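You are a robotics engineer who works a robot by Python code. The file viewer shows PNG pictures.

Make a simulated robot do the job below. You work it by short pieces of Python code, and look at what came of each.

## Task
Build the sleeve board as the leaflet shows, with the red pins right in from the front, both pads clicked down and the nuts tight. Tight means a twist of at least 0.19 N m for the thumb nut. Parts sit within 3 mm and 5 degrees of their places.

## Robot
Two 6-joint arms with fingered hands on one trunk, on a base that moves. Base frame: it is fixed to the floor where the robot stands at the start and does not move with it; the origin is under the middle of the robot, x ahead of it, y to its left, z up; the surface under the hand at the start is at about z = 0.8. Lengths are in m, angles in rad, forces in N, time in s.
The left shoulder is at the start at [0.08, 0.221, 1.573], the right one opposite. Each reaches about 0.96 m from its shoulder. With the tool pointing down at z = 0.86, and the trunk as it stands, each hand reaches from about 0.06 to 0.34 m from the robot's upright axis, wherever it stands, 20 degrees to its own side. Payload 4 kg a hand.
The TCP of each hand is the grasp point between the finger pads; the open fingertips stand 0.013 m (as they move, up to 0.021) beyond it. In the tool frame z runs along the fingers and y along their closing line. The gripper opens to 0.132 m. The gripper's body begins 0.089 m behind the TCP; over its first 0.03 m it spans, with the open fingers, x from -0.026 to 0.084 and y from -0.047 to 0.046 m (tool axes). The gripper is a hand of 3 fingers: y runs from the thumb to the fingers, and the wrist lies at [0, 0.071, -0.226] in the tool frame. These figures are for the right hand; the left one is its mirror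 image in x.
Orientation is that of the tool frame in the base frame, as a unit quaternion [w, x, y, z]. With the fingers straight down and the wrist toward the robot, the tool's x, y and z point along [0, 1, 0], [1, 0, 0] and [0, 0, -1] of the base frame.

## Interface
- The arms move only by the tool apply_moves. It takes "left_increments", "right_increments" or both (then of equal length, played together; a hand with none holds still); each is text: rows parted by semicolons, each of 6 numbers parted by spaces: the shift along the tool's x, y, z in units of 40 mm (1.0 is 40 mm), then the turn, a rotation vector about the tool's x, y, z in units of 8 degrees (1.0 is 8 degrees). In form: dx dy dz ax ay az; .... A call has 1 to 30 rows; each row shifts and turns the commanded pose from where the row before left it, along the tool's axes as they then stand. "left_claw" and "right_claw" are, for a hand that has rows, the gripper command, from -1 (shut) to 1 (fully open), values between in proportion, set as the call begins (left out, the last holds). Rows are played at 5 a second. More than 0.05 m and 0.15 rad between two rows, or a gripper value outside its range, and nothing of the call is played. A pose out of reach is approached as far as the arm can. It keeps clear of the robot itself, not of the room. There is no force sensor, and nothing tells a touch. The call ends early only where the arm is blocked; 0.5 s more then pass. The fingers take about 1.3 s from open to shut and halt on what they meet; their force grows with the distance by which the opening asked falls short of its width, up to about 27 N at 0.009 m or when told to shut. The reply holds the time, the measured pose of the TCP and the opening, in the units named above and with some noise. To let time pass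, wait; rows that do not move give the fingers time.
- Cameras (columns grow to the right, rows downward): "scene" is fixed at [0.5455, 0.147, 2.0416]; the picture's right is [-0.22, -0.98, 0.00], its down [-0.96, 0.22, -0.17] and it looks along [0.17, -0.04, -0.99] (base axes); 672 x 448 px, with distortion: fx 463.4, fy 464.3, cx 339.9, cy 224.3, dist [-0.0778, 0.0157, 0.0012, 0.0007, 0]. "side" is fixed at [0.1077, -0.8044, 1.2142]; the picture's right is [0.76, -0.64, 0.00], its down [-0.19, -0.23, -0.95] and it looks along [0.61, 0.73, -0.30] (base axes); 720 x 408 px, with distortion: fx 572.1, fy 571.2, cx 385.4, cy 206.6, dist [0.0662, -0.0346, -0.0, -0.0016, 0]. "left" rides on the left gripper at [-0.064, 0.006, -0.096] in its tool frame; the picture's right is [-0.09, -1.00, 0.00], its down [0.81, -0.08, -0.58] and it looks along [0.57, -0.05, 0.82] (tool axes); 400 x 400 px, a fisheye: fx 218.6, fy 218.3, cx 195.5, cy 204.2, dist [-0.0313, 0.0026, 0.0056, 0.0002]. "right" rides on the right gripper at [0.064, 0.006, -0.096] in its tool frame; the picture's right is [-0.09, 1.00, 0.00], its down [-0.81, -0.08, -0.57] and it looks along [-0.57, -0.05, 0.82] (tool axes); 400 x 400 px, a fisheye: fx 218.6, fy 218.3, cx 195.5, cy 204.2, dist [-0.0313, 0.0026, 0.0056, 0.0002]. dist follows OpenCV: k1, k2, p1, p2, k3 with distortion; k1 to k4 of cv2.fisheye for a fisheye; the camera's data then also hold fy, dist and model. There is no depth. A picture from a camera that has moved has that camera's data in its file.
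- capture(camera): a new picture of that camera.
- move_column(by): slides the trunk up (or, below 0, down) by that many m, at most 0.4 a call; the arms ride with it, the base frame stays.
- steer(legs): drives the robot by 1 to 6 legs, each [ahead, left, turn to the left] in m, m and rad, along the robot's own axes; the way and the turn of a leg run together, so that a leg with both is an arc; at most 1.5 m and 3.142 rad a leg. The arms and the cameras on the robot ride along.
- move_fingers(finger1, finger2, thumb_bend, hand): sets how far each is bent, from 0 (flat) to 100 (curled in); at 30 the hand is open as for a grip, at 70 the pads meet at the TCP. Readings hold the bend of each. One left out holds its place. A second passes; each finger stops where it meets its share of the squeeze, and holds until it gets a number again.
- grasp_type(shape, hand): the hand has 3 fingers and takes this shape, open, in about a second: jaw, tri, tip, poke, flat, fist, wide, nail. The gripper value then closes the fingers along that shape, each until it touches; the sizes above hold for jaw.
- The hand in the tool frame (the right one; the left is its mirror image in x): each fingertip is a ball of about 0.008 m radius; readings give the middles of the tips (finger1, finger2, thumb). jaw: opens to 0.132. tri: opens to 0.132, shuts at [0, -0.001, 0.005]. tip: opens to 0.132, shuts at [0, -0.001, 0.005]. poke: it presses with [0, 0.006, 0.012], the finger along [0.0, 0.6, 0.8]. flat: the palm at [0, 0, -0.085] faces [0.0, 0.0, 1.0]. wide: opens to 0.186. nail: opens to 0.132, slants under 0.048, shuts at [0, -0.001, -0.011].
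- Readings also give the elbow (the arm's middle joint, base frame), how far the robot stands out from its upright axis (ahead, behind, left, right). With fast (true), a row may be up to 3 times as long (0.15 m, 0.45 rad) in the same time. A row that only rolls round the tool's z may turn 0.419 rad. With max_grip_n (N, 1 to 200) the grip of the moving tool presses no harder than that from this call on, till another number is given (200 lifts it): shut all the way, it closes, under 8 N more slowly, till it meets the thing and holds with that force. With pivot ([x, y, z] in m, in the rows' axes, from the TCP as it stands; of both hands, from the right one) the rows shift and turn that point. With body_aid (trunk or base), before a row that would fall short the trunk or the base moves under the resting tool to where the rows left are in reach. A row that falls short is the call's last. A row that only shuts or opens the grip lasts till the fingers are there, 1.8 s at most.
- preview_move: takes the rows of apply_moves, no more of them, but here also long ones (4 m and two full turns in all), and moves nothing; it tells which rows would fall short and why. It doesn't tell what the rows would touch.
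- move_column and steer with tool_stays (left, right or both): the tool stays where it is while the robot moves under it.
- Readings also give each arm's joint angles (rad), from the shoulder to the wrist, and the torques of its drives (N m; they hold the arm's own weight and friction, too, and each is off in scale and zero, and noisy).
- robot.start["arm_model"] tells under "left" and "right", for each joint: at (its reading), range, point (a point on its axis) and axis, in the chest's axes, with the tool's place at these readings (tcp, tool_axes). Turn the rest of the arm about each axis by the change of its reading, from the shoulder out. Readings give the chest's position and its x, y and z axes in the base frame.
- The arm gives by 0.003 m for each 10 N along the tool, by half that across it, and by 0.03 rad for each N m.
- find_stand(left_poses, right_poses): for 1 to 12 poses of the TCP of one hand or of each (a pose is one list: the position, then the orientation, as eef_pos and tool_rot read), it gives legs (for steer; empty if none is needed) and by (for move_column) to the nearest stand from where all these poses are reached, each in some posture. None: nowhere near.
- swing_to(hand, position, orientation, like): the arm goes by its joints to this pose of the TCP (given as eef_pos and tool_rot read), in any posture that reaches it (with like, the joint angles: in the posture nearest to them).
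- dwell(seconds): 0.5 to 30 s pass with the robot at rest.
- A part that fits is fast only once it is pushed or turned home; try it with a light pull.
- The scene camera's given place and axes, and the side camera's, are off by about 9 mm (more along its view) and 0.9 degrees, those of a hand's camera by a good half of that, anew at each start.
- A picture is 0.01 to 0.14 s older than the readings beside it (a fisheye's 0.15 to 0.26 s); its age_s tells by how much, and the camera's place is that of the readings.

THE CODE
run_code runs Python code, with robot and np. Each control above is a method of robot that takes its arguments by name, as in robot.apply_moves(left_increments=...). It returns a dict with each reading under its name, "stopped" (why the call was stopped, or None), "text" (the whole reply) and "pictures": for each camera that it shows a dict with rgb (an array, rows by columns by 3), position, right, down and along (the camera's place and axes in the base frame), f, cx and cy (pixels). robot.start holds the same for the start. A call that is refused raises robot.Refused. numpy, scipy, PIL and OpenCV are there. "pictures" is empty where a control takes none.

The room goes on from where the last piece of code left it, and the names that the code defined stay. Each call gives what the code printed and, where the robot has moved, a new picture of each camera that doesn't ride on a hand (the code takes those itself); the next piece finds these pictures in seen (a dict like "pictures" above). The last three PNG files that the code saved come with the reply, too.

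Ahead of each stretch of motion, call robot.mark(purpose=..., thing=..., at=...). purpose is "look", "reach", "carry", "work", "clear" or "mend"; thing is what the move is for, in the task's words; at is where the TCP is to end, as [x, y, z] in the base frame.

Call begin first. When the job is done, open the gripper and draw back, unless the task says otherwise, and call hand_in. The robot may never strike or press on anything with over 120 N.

Request:
begin()

```text
The code runs in /workdir/runs/start0.
clock: 0.0
left_eef_pos: [0.728, 0.2212, 1.0419]
left_tool_rot: [0.175, 0.685, 0.685, 0.175]
left_grip_width: 0.1319
left_shape: jaw
left_bend: [30.0, 30.0, 30.0]
left_fingertips: [[-0.0126, 0.0738, 0.0053], [0.0116, 0.0734, 0.0051], [0.0, -0.0753, 0.0043]]
left_joint angles: [0.0, 0.639, 0.0, 0.99, 0.0, -1.826, 0.0]
left_joint torques: [-0.51, 22.66, -0.36, 8.0, 0.13, 0.03, -0.16]
left_elbow: [0.334, 0.2209, 1.2971]
right_eef_pos: [0.6519, -0.2438, 1.0186]
right_tool_rot: [0.0, 0.707, 0.707, -0.001]
right_grip_width: 0.1316
right_shape: jaw
right_bend: [30.0, 30.0, 30.0]
right_fingertips: [[0.0116, 0.0732, 0.0048], [-0.0117, 0.0745, 0.0052], [-0.0002, -0.0745, 0.0043]]
right_joint angles: [0.035, 0.888, 0.0, 0.442, -0.024, -2.025, -0.038]
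right_joint torques: [-0.29, 25.14, -1.3, 5.07, 0.35, -0.49, -0.06]
right_elbow: [0.3942, -0.2315, 1.3662]
trunk travel left (down, up): [-0.826, 0.014]
robot x, y, heading: [0.0031, -0.0004, 0.001]
stands out: [0.807, 0.29, 0.292, 0.295]
chest position: [0.0058, 0.0, 1.5731]
chest axes: [[1.0, 0.0, -0.0038], [0.0, 1.0, 0.0001], [0.0038, -0.0001, 1.0]]
at 0 s; pictures: scene, side
```

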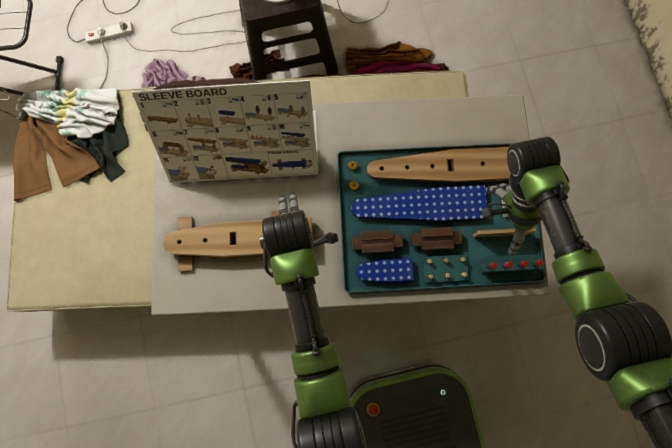

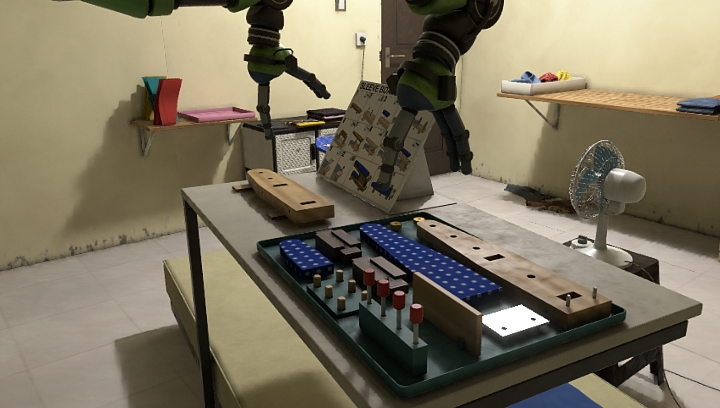

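```python
from PIL import Image
import cv2, json
print(robot.start.keys())
P={}
for c in ['scene','side','left','right']:
    r=robot.capture(camera=c)
    P[c]=r['pictures'][c]
    print(c,{k:v for k,v in P[c].items() if k!='rgb'})
def save(img,name,s=1,box=None):
    if isinstance(img,dict): img=img['rgb']
    im=Image.fromarray(np.asarray(img).astype(np.uint8))
    if box: im=im.crop(box)
    im=im.resize((int(im.width*s),int(im.height*s)),Image.LANCZOS)
    im.save(name)
save(P['scene'],'a.png',6,(125,70,330,195))
save(P['left'],'b.png',2.5)
save(P['right'],'c.png',2.5)
print(robot.start['arm_model'])
```

```text
dict_keys(['stopped', 'text', 'clock', 'left_eef_pos', 'left_tool_rot', 'left_grip_width', 'left_shape', 'left_bend', 'left_fingertips', 'left_joint angles', 'left_joint torques', 'left_elbow', 'right_eef_pos', 'right_tool_rot', 'right_grip_width', 'right_shape', 'right_bend', 'right_fingertips', 'right_joint angles', 'right_joint torques', 'right_elbow', 'trunk travel left (down, up)', 'robot x, y, heading', 'stands out', 'chest position', 'chest axes', 'pictures', 'arm_model'])
scene {'position': array([0.5455, 0.147 , 2.0416]), 'right': array([-0.2212, -0.9752,  0.    ]), 'down': array([-0.9608,  0.2179, -0.1713]), 'along': array([ 0.167 , -0.0379, -0.9852]), 'f': 463.4, 'cx': 339.9, 'cy': 224.3, 'fy': 464.3, 'dist': array([-0.0778,  0.0157,  0.0012,  0.0007,  0.    ]), 'model': 'radial', 'age_s': 0.031}
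side {'position': array([ 0.1077, -0.8044,  1.2142]), 'right': array([ 0.7644, -0.6448,  0.    ]), 'down': array([-0.1939, -0.2299, -0.9537]), 'along': array([ 0.6149,  0.729 , -0.3008]), 'f': 572.1, 'cx': 385.4, 'cy': 206.6, 'fy': 571.2, 'dist': array([ 0.0662, -0.0346, -0.    , -0.0016,  0.    ]), 'model': 'radial', 'age_s': 0.017}
left {'position': array([0.6871, 0.1571, 1.1304]), 'right': array([-0.8739, -0.0925, -0.4771]), 'down': array([-0.3423,  0.814 ,  0.4693]), 'along': array([ 0.3449,  0.5735, -0.7431]), 'f': 218.6, 'cx': 195.5, 'cy': 204.2, 'fy': 218.3, 'dist': array([-0.0313,  0.0026,  0.0056,  0.0002]), 'model': 'fisheye', 'age_s': 0.202}
right {'position': array([ 0.6584, -0.1793,  1.1162]), 'right': array([ 0.9957, -0.0923, -0.0017]), 'down': array([-0.0745, -0.8142,  0.5757]), 'along': array([-0.0546, -0.5731, -0.8177]), 'f': 218.6, 'cx': 195.5, 'cy': 204.2, 'fy': 218.3, 'dist': array([-0.0313,  0.0026,  0.0056,  0.0002]), 'model': 'fisheye', 'age_s': 0.22}
{'left': {'at': [0.0, 0.63931, 0.0, 0.9903, 0.0, -1.82492, 0.0], 'range': [[-1.8675, 1.8675], [-1.15192, 2.16421], [0.0, 0.0], [0.03491, 2.56563], [-2.86234, 2.86234], [-2.00713, 2.00713], [-3.00197, 3.00197]], 'point': [[0.0736, 0.2209, 0.104], [0.074, 0.2209, 0.0004], [0.1414, 0.2209, -0.0896], [0.3292, 0.2209, -0.2769], [0.4408, 0.2209, -0.3079], [0.6729, 0.2209, -0.2934], [0.6596, 0.2209, -0.3621]], 'axis': [[-0.0038, 0.0001, 1.0], [0.0, -1.0, 0.0001], [0.0, 0.0, 0.0], [0.0, -1.0, 0.0001], [-0.998, 0.0, -0.0626], [0.0, -1.0, 0.0], [0.1904, 0.0, 0.9817]], 'slides': [False, False, False, False, False, False, False], 'tcp': [0.7205, 0.2209, -0.525], 'tool_axes': [[0.0001, 1.0, 0.0], [0.8744, -0.0001, 0.4852], [0.4852, -0.0001, -0.8744]]}, 'right': {'at': [0.03508, 0.88837, 0.0, 0.4407, -0.02496, -2.02458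, -0.03787], 'range': [[-1.8675, 1.8675], [-1.15192, 2.16421], [0.0, 0.0], [0.03491, 2.56563], [-2.86234, 2.86234], [-2.00713, 2.00713], [-3.00197, 3.00197]], 'point': [[0.0736, -0.2207, 0.1041], [0.074, -0.2207, 0.0004], [0.1615, -0.2238, -0.0702], [0.3895, -0.2318, -0.2054], [0.4868, -0.2352, -0.2681], [0.7127, -0.2431, -0.3229], [0.6681, -0.2431, -0.3768]], 'axis': [[0.0038, -0.0001, -1.0], [-0.035, -0.9994, -0.0001], [0.0, 0.0, 0.0], [-0.035, -0.9994, -0.0001], [0.9712, -0.034, -0.2356], [-0.0292, -0.9993, 0.0242], [-0.6382, 0.0, -0.7699]], 'slides': [False, False, False, False, False, False, False], 'tcp': [0.6434, -0.2431, -0.5489], 'tool_axes': [[0.0, 1.0, 0.0], [1.0, 0.0, 0.006], [0.006, 0.0, -1.0]]}}
at 0 s; pictures: a.png, b.png, c.png
```

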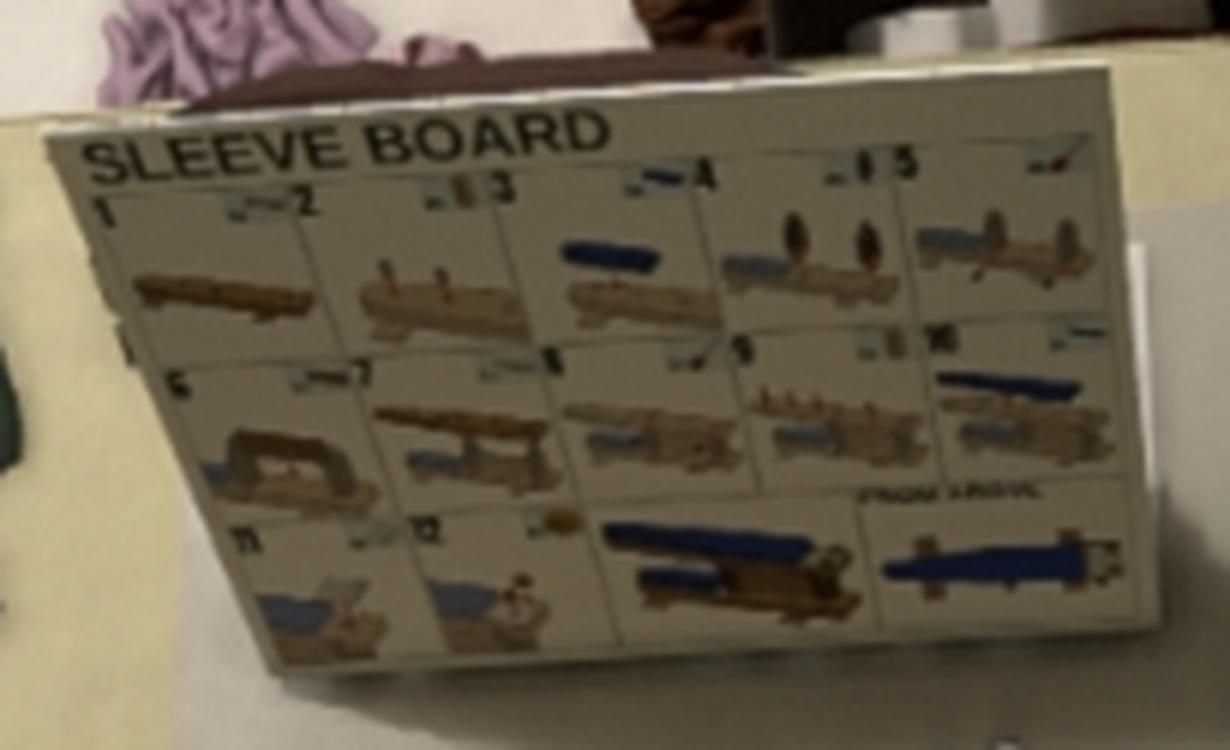

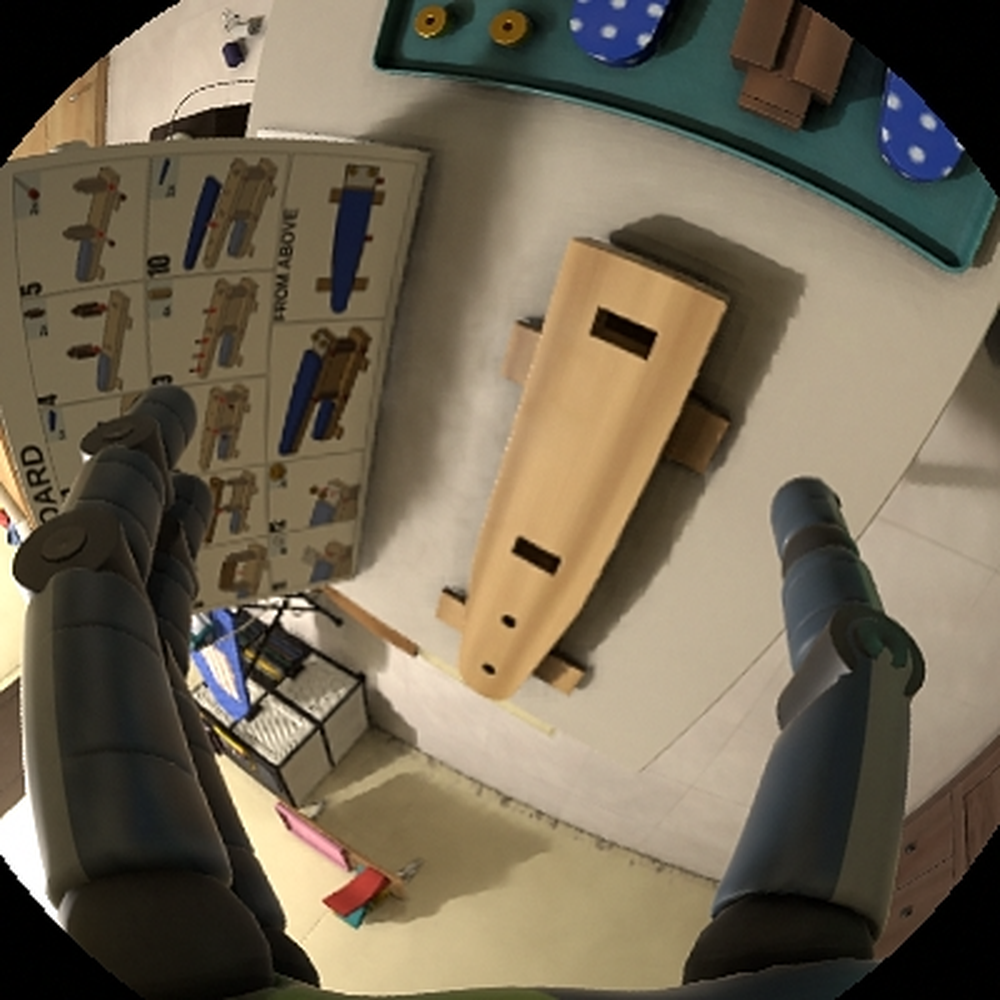

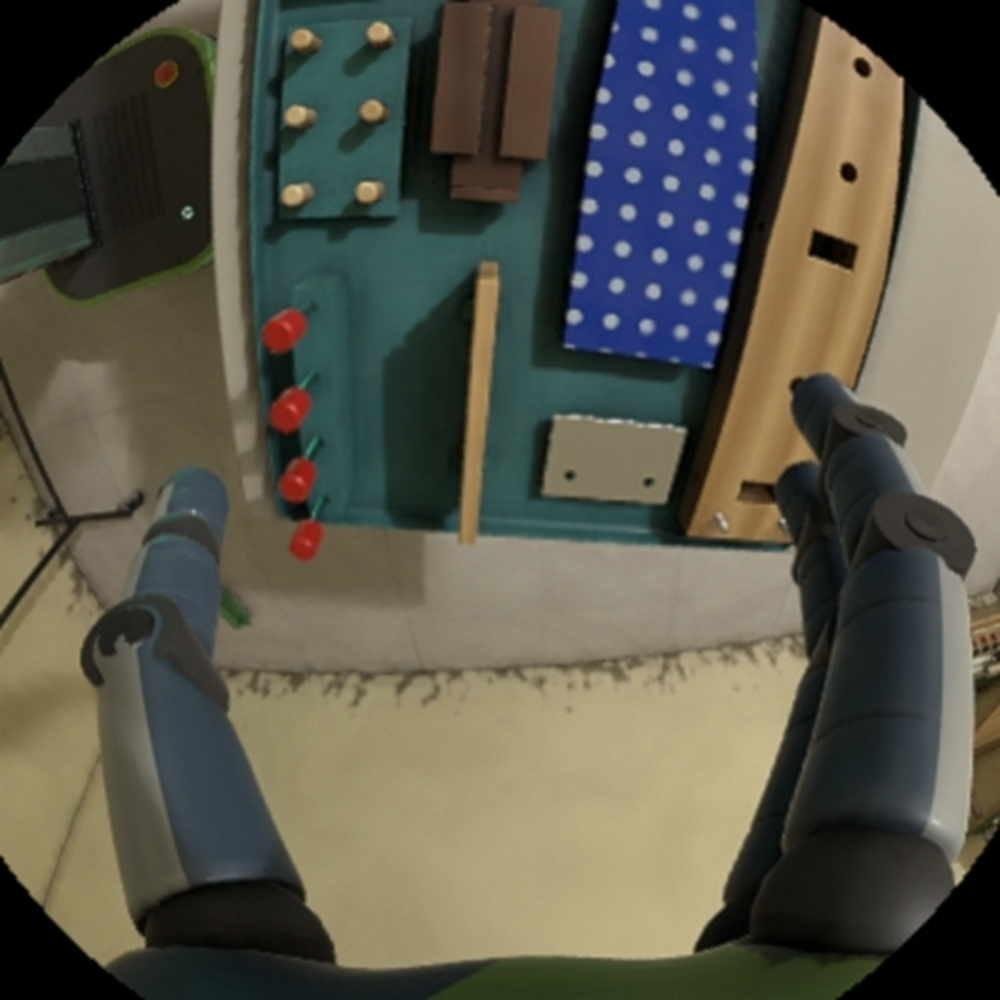

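```python
def cap(c,n=1):
    ims=[]
    for i in range(n):
        p=robot.capture(camera=c)['pictures'][c]
        ims.append(p['rgb'].astype(np.float32))
    p=dict(p); p['rgb']=np.clip(np.mean(ims,0),0,255).astype(np.uint8)
    return p
for c in P: P[c]=cap(c,8)
P0=dict(P)
save(P['scene'],'a.png',5,(325,130,570,305))
save(P['side'],'b.png',3,(220,150,660,408))
im=Image.fromarray(P['left']['rgb']).crop((0,50,180,250)).rotate(-90,expand=True)
im.resize((im.width*6,im.height*6),Image.LANCZOS).save('c.png')
print(robot.capture(camera='scene')['clock'] if 'clock' in robot.capture(camera='scene') else None)
```

```text
None
at 0 s; pictures: a.png, b.png, c.png
```

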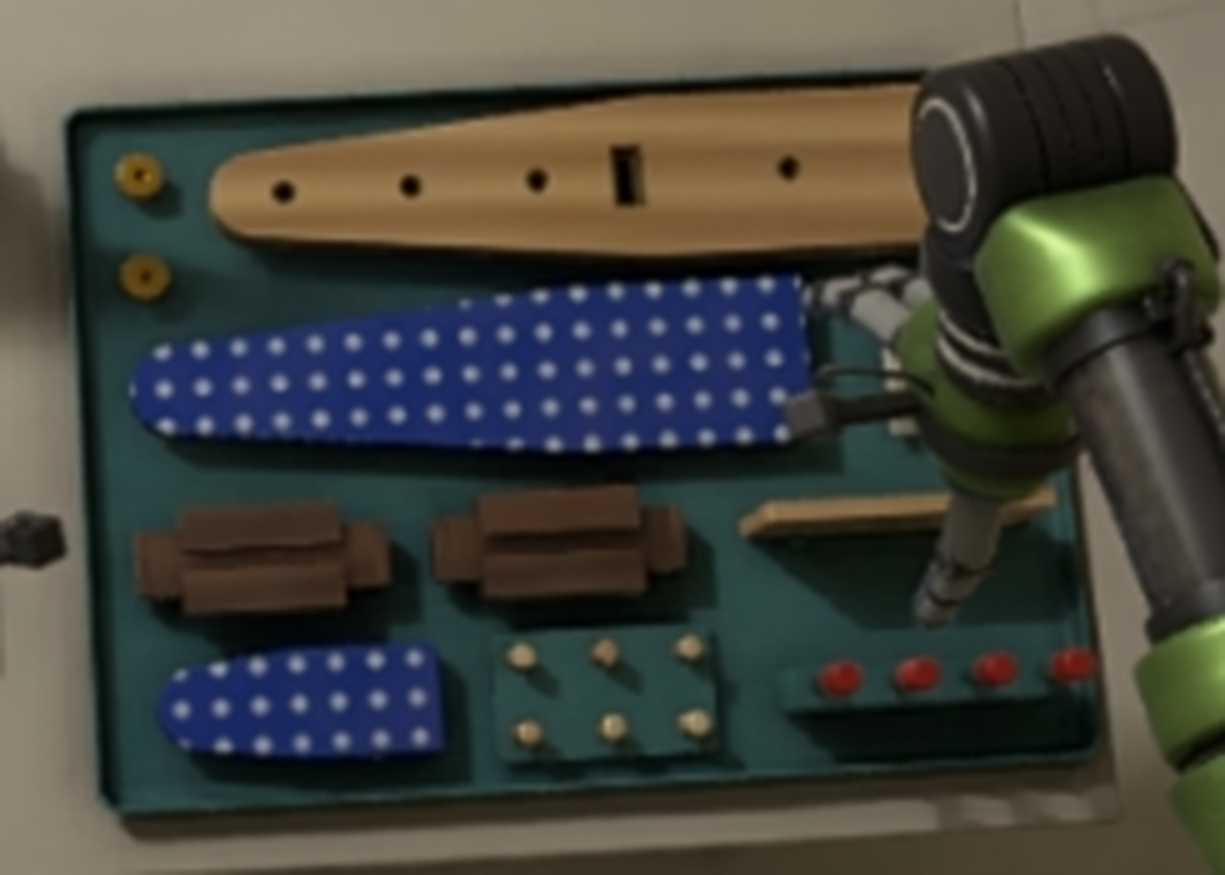

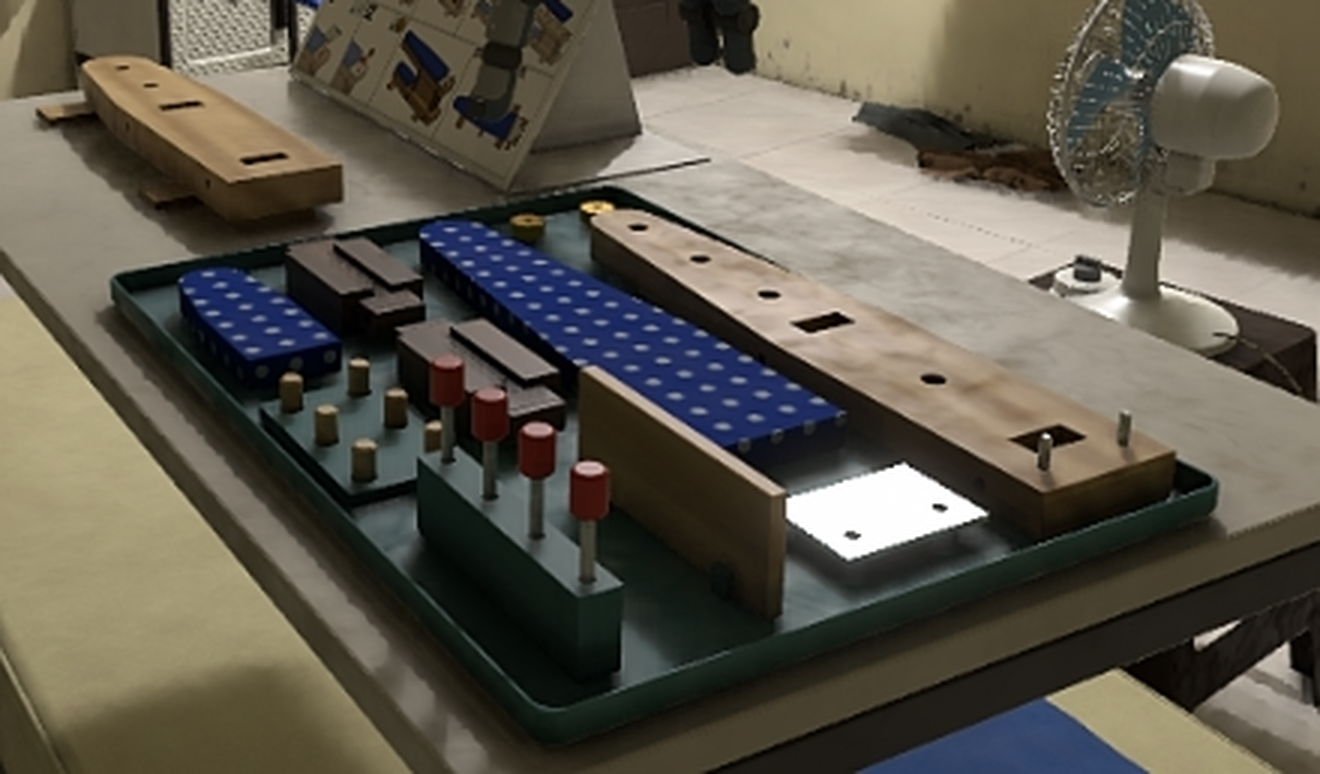

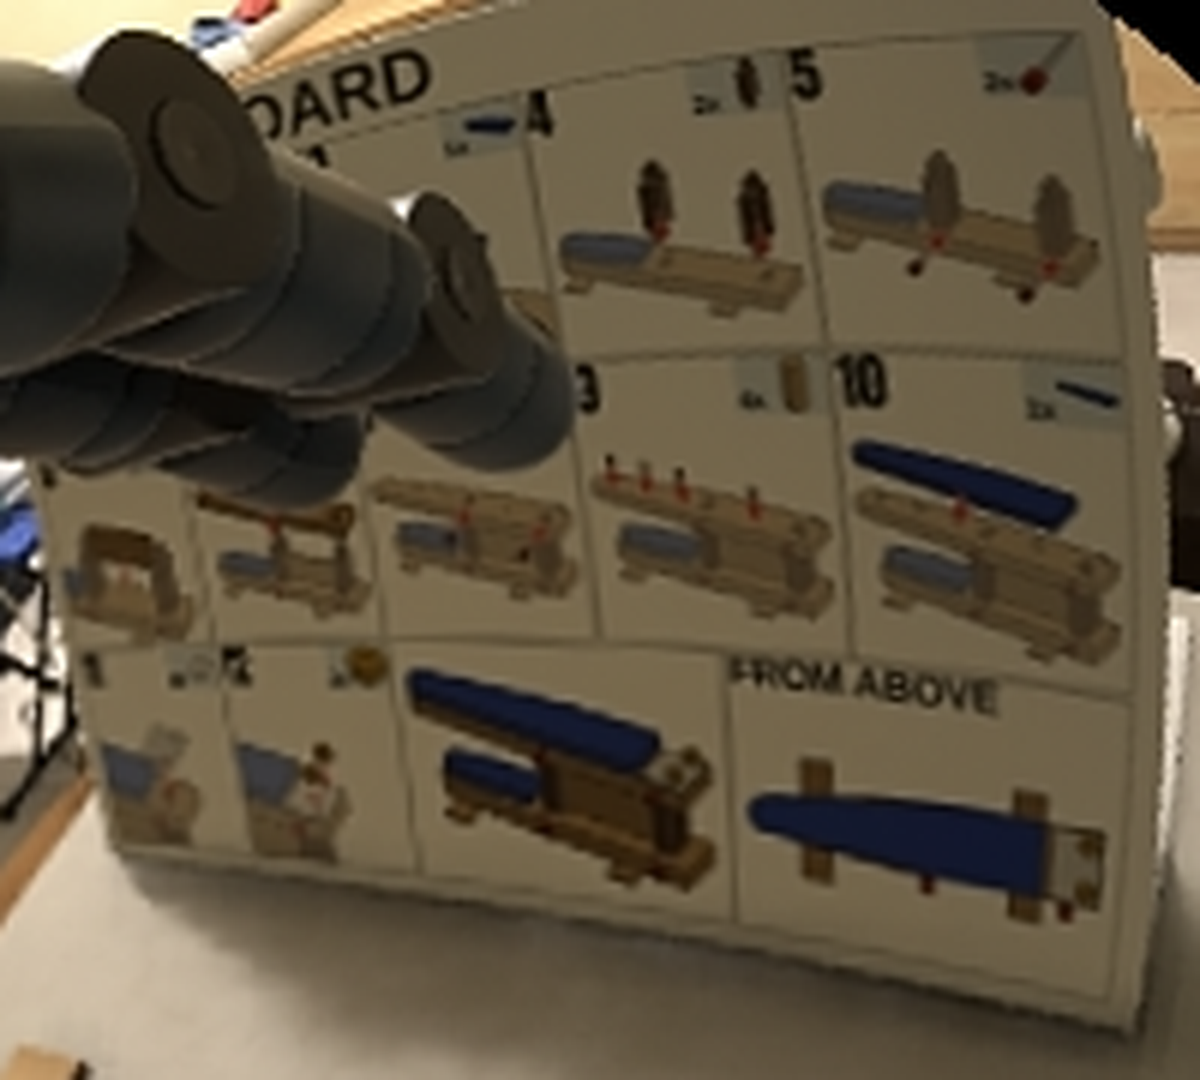

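```python
from scipy.spatial.transform import Rotation as Rot
from scipy.optimize import least_squares
np.set_printoptions(precision=4,suppress=True,linewidth=160)
def camR(p): 
    R=np.array([p['right'],p['down'],p['along']]).T
    u,s,vt=np.linalg.svd(R); return u@vt
def Kof(p): return np.array([[p['f'],0,p['cx']],[0,p['fy'],p['cy']],[0,0,1.]])
def proj_c(p,Xc):
    Xc=np.atleast_2d(Xc); d=p['dist']
    if p['model']=='fisheye':
        r=np.hypot(Xc[:,0],Xc[:,1])+1e-12; th=np.arctan2(r,Xc[:,2])
        td=th*(1+d[0]*th**2+d[1]*th**4+d[2]*th**6+d[3]*th**8)
        x=td*Xc[:,0]/r; y=td*Xc[:,1]/r
    else:
        a=Xc[:,0]/Xc[:,2]; b=Xc[:,1]/Xc[:,2]; r2=a*a+b*b
        k=1+d[0]*r2+d[1]*r2**2+d[4]*r2**3
        x=a*k+2*d[2]*a*b+d[3]*(r2+2*a*a); y=b*k+d[2]*(r2+2*b*b)+2*d[3]*a*b
    return np.stack([p['f']*x+p['cx'],p['fy']*y+p['cy']],1)
def proj(p,X):
    X=np.atleast_2d(np.array(X,float))
    return proj_c(p,(X-p['position'])@camR(p))
def ray_c(p,uv):
    uv=np.atleast_2d(np.array(uv,float)); d=p['dist']
    x=(uv[:,0]-p['cx'])/p['f']; y=(uv[:,1]-p['cy'])/p['fy']
    if p['model']=='fisheye':
        td=np.hypot(x,y)+1e-12; th=td.copy()
        for i in range(20):
            f=th*(1+d[0]*th**2+d[1]*th**4+d[2]*th**6+d[3]*th**8)-td
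            th-=f/(1+3*d[0]*th**2+5*d[1]*th**4+7*d[2]*th**6+9*d[3]*th**8)
        v=np.stack([np.sin(th)*x/td,np.sin(th)*y/td,np.cos(th)],1)
    else:
        q=cv2.undistortPointsIter(uv.reshape(-1,1,2),Kof(p),np.array(d),None,None,(3,50,1e-9)).reshape(-1,2)
        v=np.c_[q,np.ones(len(q))]; v/=np.linalg.norm(v,axis=1)[:,None]
    return v
def ray(p,uv): return ray_c(p,uv)@camR(p).T
def onz(p,uv,z):
    v=ray(p,uv); t=(z-p['position'][2])/v[:,2]
    return p['position']+v*t[:,None]
def tri(obs):
    A=np.zeros((3,3)); b=np.zeros(3)
    for p,uv in obs:
        v=ray(p,uv)[0]; M=np.eye(3)-np.outer(v,v); A+=M; b+=M@p['position']
    X=np.linalg.solve(A,b)
    return X,[np.round(proj(p,X)[0]-np.array(uv),1) for p,uv in obs]
def crop2px(u,v,s,box): return ((u+0.5)/s-0.5+box[0],(v+0.5)/s-0.5+box[1])
sc=lambda u,v:crop2px(u,v,5,(325,130)); sd=lambda u,v:crop2px(u,v,3,(220,150)); h=lambda u,v:crop2px(u,v,2.5,(0,0))
S,D,L,R_=P['scene'],P['side'],P['left'],P['right']
print('top hole4',tri([(S,sc(788,167)),(D,sd(932,379))]))
print('top hole3',tri([(S,sc(537,180)),(D,sd(768,294)),(R_,h(848,172))]))
print('top hole2',tri([(S,sc(411,185)),(D,sd(699,259)),(R_,h(862,67))]))
print('top hole1',tri([(S,sc(283,191)),(D,sd(638,227))]))
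print('nut a',tri([(S,sc(139,174)),(D,sd(596,207)),(L,h(430,20))]))
print('nut b',tri([(S,sc(145,276)),(D,sd(527,220)),(L,h(508,27))]))
print('pin4',tri([(S,sc(1077,664)),(D,sd(589,468)),(R_,h(304,545))]))
print('pin1',tri([(S,sc(843,679)),(D,sd(446,361)),(R_,h(278,335))]))
print('base hole1',tri([(S,(179.5,241.5)),(D,sd(122,68)),(L,h(488,668))]))
print('base hole2',tri([(S,(205,240)),(D,sd(151,85)),(L,h(509,621))]))
print('base mort1',tri([(S,(233,239)),(D,sd(180,105)),(L,h(536,556))]))
print('base mort2',tri([(D,sd(264,158)),(L,h(623,333))]))
print('table corners',onz(S,[(152,314),(549,295),(524,97)],0.8))
print('tray corners',onz(S,[sc(105,810),sc(1105,755),sc(68,115)],0.815))
save(P['scene'],'a.png',6,(150,190,345,290))
```

```text
top hole4 (array([ 0.8276, -0.3134,  0.8344]), [array([-0.6,  0.9]), array([ 1.8, -0.6])])
top hole3 (array([ 0.8543, -0.1714,  0.8367]), [array([-2.7, -0.3]), array([-0.2, -2.5]), array([-3.2,  4.9])])
top hole2 (array([ 0.865 , -0.1043,  0.8386]), [array([-2.3, -0. ]), array([-0.3, -2.9]), array([-3. ,  4.8])])
top hole1 (array([ 0.8752, -0.0417,  0.8354]), [array([-0.2,  0.4]), array([ 0.6, -0.2])])
nut a (array([0.9091, 0.0353, 0.8217]), [array([-2.1, -0.4]), array([0.3, 0. ]), array([ 1.7, -2.6])])
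nut b (array([0.8523, 0.0454, 0.8214]), [array([-2.2, -0.3]), array([0.2, 0.3]), array([ 1.6, -2.9])])
pin4 (array([ 0.5355, -0.3577,  0.8931]), [array([-3.4,  0.4]), array([2. , 1.6]), array([-1.2,  5. ])])
pin1 (array([ 0.5561, -0.2388,  0.8952]), [array([-3.3, -0. ]), array([1. , 0.2]), array([-2. ,  6.4])])
base hole1 (array([0.7975, 0.5225, 0.8524]), [array([-1. , -0.5]), array([-0.7, -1.6]), array([ 1.7, -2.4])])
base hole2 (array([0.787 , 0.4561, 0.8519]), [array([-1.1, -0.7]), array([-1.2, -1.5]), array([ 1.5, -3. ])])
base mort1 (array([0.7742, 0.3848, 0.8515]), [array([-1.5, -0.9]), array([-0.8, -1.5]), array([ 2.6, -3.4])])
base mort2 (array([0.7544, 0.2306, 0.8429]), [array([-0.7,  0.1]), array([-0.8, -0.8])])
table corners [[ 0.6306  0.6426  0.8   ]
 [ 0.4438 -0.407   0.8   ]
 [ 1.004  -0.5063  0.8   ]]
tray corners [[ 0.5757  0.1248  0.815 ]
 [ 0.4837 -0.4023  0.815 ]
 [ 0.9505  0.06    0.815 ]]
at 0 s; pictures: a.png
```

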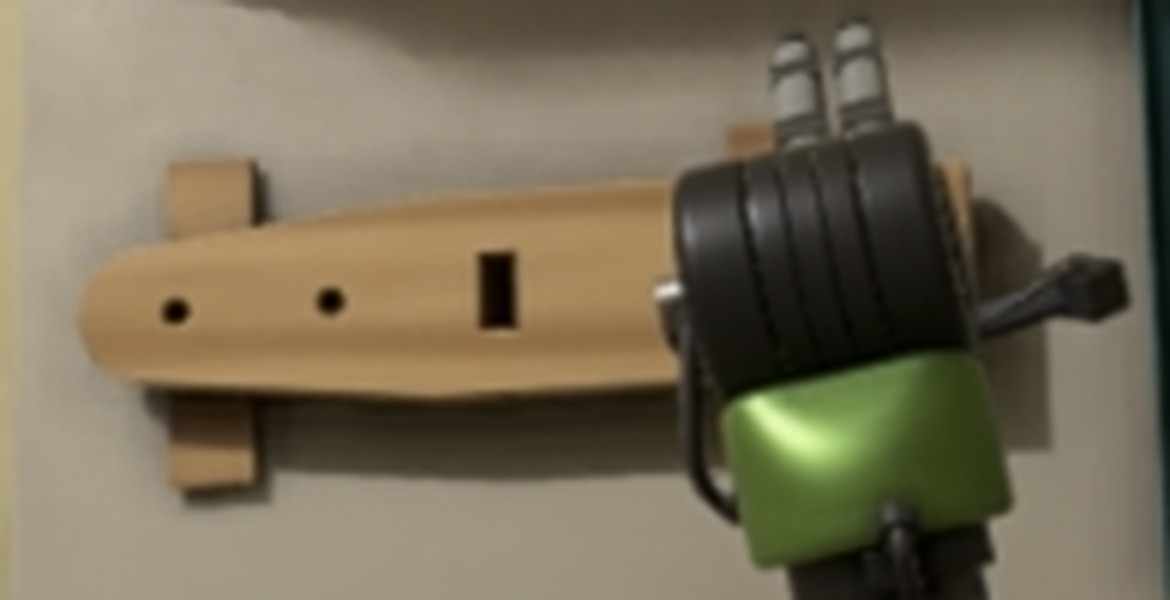

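```python
import time
AM=robot.start['arm_model']
JI=[0,1,3,4,5,6]
def rotm(a,t):
    a=np.array(a,float); a/=np.linalg.norm(a); K=np.array([[0,-a[2],a[1]],[a[2],0,-a[0]],[-a[1],a[0],0]])
    return np.eye(3)+np.sin(t)*K+(1-np.cos(t))*K@K
def orth(R):
    u,s,vt=np.linalg.svd(R); return u@vt
def q2R(q): return Rot.from_quat([q[1],q[2],q[3],q[0]]).as_matrix()
def R2q(R): q=Rot.from_matrix(R).as_quat(); return [float(q[3]),float(q[0]),float(q[1]),float(q[2])]
ARM={s:dict(at=np.array(AM[s]['at'])[JI],rng=np.array(AM[s]['range'])[JI],pt=np.array(AM[s]['point'])[JI],ax=np.array(AM[s]['axis'])[JI],tcp=np.array(AM[s]['tcp']),R=orth(np.array(AM[s]['tool_axes']).T)) for s in ['left','right']}
def fk(s,q,full=False):
    A=ARM[s]; R=np.eye(3); t=np.zeros(3); pts=[];axs=[]
    for i in range(6):
        pts.append(R@A['pt'][i]+t); axs.append(R@A['ax'][i])
        Ri=rotm(A['ax'][i],q[i]-A['at'][i]); ti=A['pt'][i]-Ri@A['pt'][i]
        t=R@ti+t; R=R@Ri
    if full: return R@A['tcp']+t,R@A['R'],np.array(pts),np.array(axs)
    return R@A['tcp']+t,R@A['R']
def ik_c(s,p,R,q0,it=60):
    q=np.array(q0,float)
    for k in range(it):
        pp,RR,pts,axs=fk(s,q,True)
        e=np.r_[p-pp,0.3*Rot.from_matrix(R@RR.T).as_rotvec()]
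        if np.linalg.norm(e)<2e-5: break
        J=np.r_[np.cross(axs,pp-pts).T,0.3*axs.T]
        dq=J.T@np.linalg.solve(J@J.T+1e-5*np.eye(6),e)
        m=np.abs(dq).max()
        if m>0.4: dq*=0.4/m
        q+=dq
    return q,np.linalg.norm(e)
def chest(stand): # x,y,heading,z
    return np.array([stand[0],stand[1],stand[3]]),rotm([0,0,1],stand[2])
def ik_an(s,p,R):
    # all postures, chest frame
    A=ARM[s]; w=p+R@(A['R'].T@(A['pt'][4]-A['tcp'])); sh=A['pt'][1]
    d=w-sh; L1=np.linalg.norm(A['pt'][2]-A['pt'][1]); L2=np.linalg.norm(A['pt'][4]-A['pt'][2])
    Dd=np.linalg.norm(d)
    if Dd>L1+L2: return []
    az=np.arctan2(d[1],d[0]); el=np.arctan2(d[2],np.hypot(d[0],d[1]))
    a=el-np.arccos(np.clip((L1**2+Dd**2-L2**2)/(2*L1*Dd),-1,1)); bend=np.pi-np.arccos(np.clip((L1**2+L2**2-Dd**2)/(2*L1*L2),-1,1))
    d1=A['pt'][2]-A['pt'][1]; d2=A['pt'][4]-A['pt'][2]
    a0=np.arctan2(d1[2],np.hypot(d1[0],d1[1])); b0=np.arctan2(d2[2],np.hypot(d2[0],d2[1]))-a0
    q=np.zeros(6); q[0]=az*np.sign(A['ax'][0][2]); q[1]=A['at'][1]+a-a0; q[2]=A['at'][2]+bend-b0
    pp,RR,pts,axs=fk(s,q,True)
    fl=R@(A['R'].T@A['ax'][5]); sg=-1 if s=='left' else 1
    f=axs[3]*sg; fl=fl*sg   # outward directions
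    out=[]
    n=np.cross(f,fl); ang=np.arctan2(np.linalg.norm(n),f@fl); n/=np.linalg.norm(n)+1e-12
    for sgn in (-1,1):
        qq=q.copy(); qq[4]=sgn*ang; nn=n*sgn
        qq[3]=np.arctan2(np.cross(axs[4],nn)@axs[3],axs[4]@nn)
        pp,RR,pts2,axs2=fk(s,qq,True)
        qq[5]=Rot.from_matrix(R@RR.T).as_rotvec()@axs2[5]
        out.append(qq)
    return out
def margin(s,q):
    r=ARM[s]['rng']; return np.minimum(q-r[:,0],r[:,1]-q)
def ik(s,p,R,stand):
    c,Rc=chest(stand); return ik_an(s,Rc.T@(np.array(p)-c),Rc.T@R)
st=robot.start
for s in ['left','right']:
    c=np.array(st['chest position']); Rc=orth(np.array(st['chest axes']).T)
    print(ik_an(s,Rc.T@(np.array(st[s+'_eef_pos'])-c),Rc.T@q2R(st[s+'_tool_rot'])),st[s+'_joint angles'])
def Rdown(yaw): # yaw = azimuth of tool y, degrees
    y=np.array([np.cos(np.radians(yaw)),np.sin(np.radians(yaw)),0]); z=np.array([0,0,-1.]); return np.array([np.cross(y,z),y,z]).T
for H in [1.45,1.35,1.25,1.15]:
    print('H',H)
    for yaw in [0,30,60,90,120,150,165,172,180]:
        ok=[]
        for r in np.arange(0.2,0.9,0.02):
            so=ik('right',[0.074+r,-0.2207,0.85],Rdown(yaw),[0,0,0,H])
            if so and margin('right',so[0]).min()>0.03: ok.append(r)
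        print('  yaw',yaw,(round(min(ok),2),round(max(ok),2)) if ok else None)
print(onz(S,[(8,308),(150,305)],0.45),onz(S,[(430,368),(400,368),(470,385)],0.25))
```

```text
[array([ 0.0004,  0.6566,  0.9502,  0.    , -1.8048, -0.0003]), array([ 0.0004,  0.6566,  0.9502, -3.1416,  1.8048,  3.1413])] [0.0, 0.639, 0.0, 0.99, 0.0, -1.826, 0.0]
[] [0.035, 0.888, 0.0, 0.442, -0.024, -2.025, -0.038]
H 1.45
  yaw 0 (np.float64(0.54), np.float64(0.54))
  yaw 30 (np.float64(0.54), np.float64(0.54))
  yaw 60 (np.float64(0.48), np.float64(0.56))
  yaw 90 (np.float64(0.2), np.float64(0.6))
  yaw 120 (np.float64(0.2), np.float64(0.64))
  yaw 150 (np.float64(0.2), np.float64(0.66))
  yaw 165 (np.float64(0.2), np.float64(0.68))
  yaw 172 (np.float64(0.2), np.float64(0.68))
  yaw 180 None
H 1.35
  yaw 0 None
  yaw 30 None
  yaw 60 (np.float64(0.6), np.float64(0.62))
  yaw 90 (np.float64(0.4), np.float64(0.66))
  yaw 120 (np.float64(0.2), np.float64(0.68))
  yaw 150 (np.float64(0.2), np.float64(0.72))
  yaw 165 (np.float64(0.2), np.float64(0.72))
  yaw 172 (np.float64(0.2), np.float64(0.72))
  yaw 180 None
H 1.25
  yaw 0 None
  yaw 30 None
  yaw 60 (np.float64(0.66), np.float64(0.66))
  yaw 90 (np.float64(0.58), np.float64(0.68))
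  yaw 120 (np.float64(0.26), np.float64(0.72))
  yaw 150 (np.float64(0.3), np.float64(0.74))
  yaw 165 (np.float64(0.3), np.float64(0.76))
  yaw 172 (np.float64(0.74), np.float64(0.76))
  yaw 180 None
H 1.15
  yaw 0 None
  yaw 30 None
  yaw 60 None
  yaw 90 (np.float64(0.66), np.float64(0.7))
  yaw 120 (np.float64(0.52), np.float64(0.74))
  yaw 150 (np.float64(0.42), np.float64(0.76))
  yaw 165 (np.float64(0.42), np.float64(0.78))
  yaw 172 (np.float64(0.78), np.float64(0.78))
  yaw 180 None
[[0.784  1.292  0.45  ]
 [0.6862 0.7843 0.45  ]] [[ 0.2413 -0.131   0.25  ]
 [ 0.267  -0.0209  0.25  ]
 [ 0.1462 -0.2626  0.25  ]]
at 0 s; pictures: none, as the robot has not moved
```

```python
TH=np.radians(-10.0)
RT=rotm([0,0,1],TH)   # table frame -> base frame
def T2B(p): return np.array(p,float)@RT.T
def B2T(p): return np.array(p,float)@RT
def sample(p,X,interp=cv2.INTER_CUBIC):
    sh=X.shape[:2]; uv=proj(p,X.reshape(-1,3)).reshape(*sh,2).astype(np.float32)
    return cv2.remap(p['rgb'],uv[...,0],uv[...,1],interp)
def ortho(p,z,u0,u1,v0,v1,res=0.0005,grid=0.05,gam=1.0):
    # picture: right = -v, down = -u
    vs=np.arange(v1,v0,-res); us=np.arange(u1,u0,-res)
    V,U=np.meshgrid(vs,us); X=T2B(np.stack([U,V,np.full_like(U,z)],-1))
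    im=sample(p,X)
    if gam!=1: im=(255*(im/255.)**gam).astype(np.uint8)
    im=np.ascontiguousarray(im)
    if grid:
        for v in np.arange(np.ceil(v0/grid)*grid,v1,grid):
            x=int(round((v1-v)/res)); im[::4,x:x+1]=(255,255,0); cv2.putText(im,'%.3f'%v,(x+2,12),0,0.4,(255,255,255),1)
        for u in np.arange(np.ceil(u0/grid)*grid,u1,grid):
            y=int(round((u1-u)/res)); im[y:y+1,::4]=(255,255,0); cv2.putText(im,'%.3f'%u,(2,y-2),0,0.4,(255,255,255),1)
    return im
save(ortho(S,0.835,0.45,1.1,-0.35,0.8,0.0008),'a.png')
save(ortho(R_,0.83,0.5,0.95,-0.35,0.05,0.0004),'b.png')
save(ortho(L,0.845,0.5,0.95,0.05,0.75,0.0005),'c.png')
a=[robot.capture(camera='right') for i in range(20)]
print(a[0].keys(),a[0]['text'])
print(np.std([x['pictures']['right']['position'] for x in a],0),np.std([x['pictures']['right']['along'] for x in a],0))
print(np.std([x['pictures']['right']['rgb'].astype(float) for x in a],0).mean())
```

```text
dict_keys(['stopped', 'text', 'taken', 'pictures']) taken
[0. 0. 0.] [0. 0. 0.]
4.146680546531734
at 0 s; pictures: a.png, b.png, c.png
```

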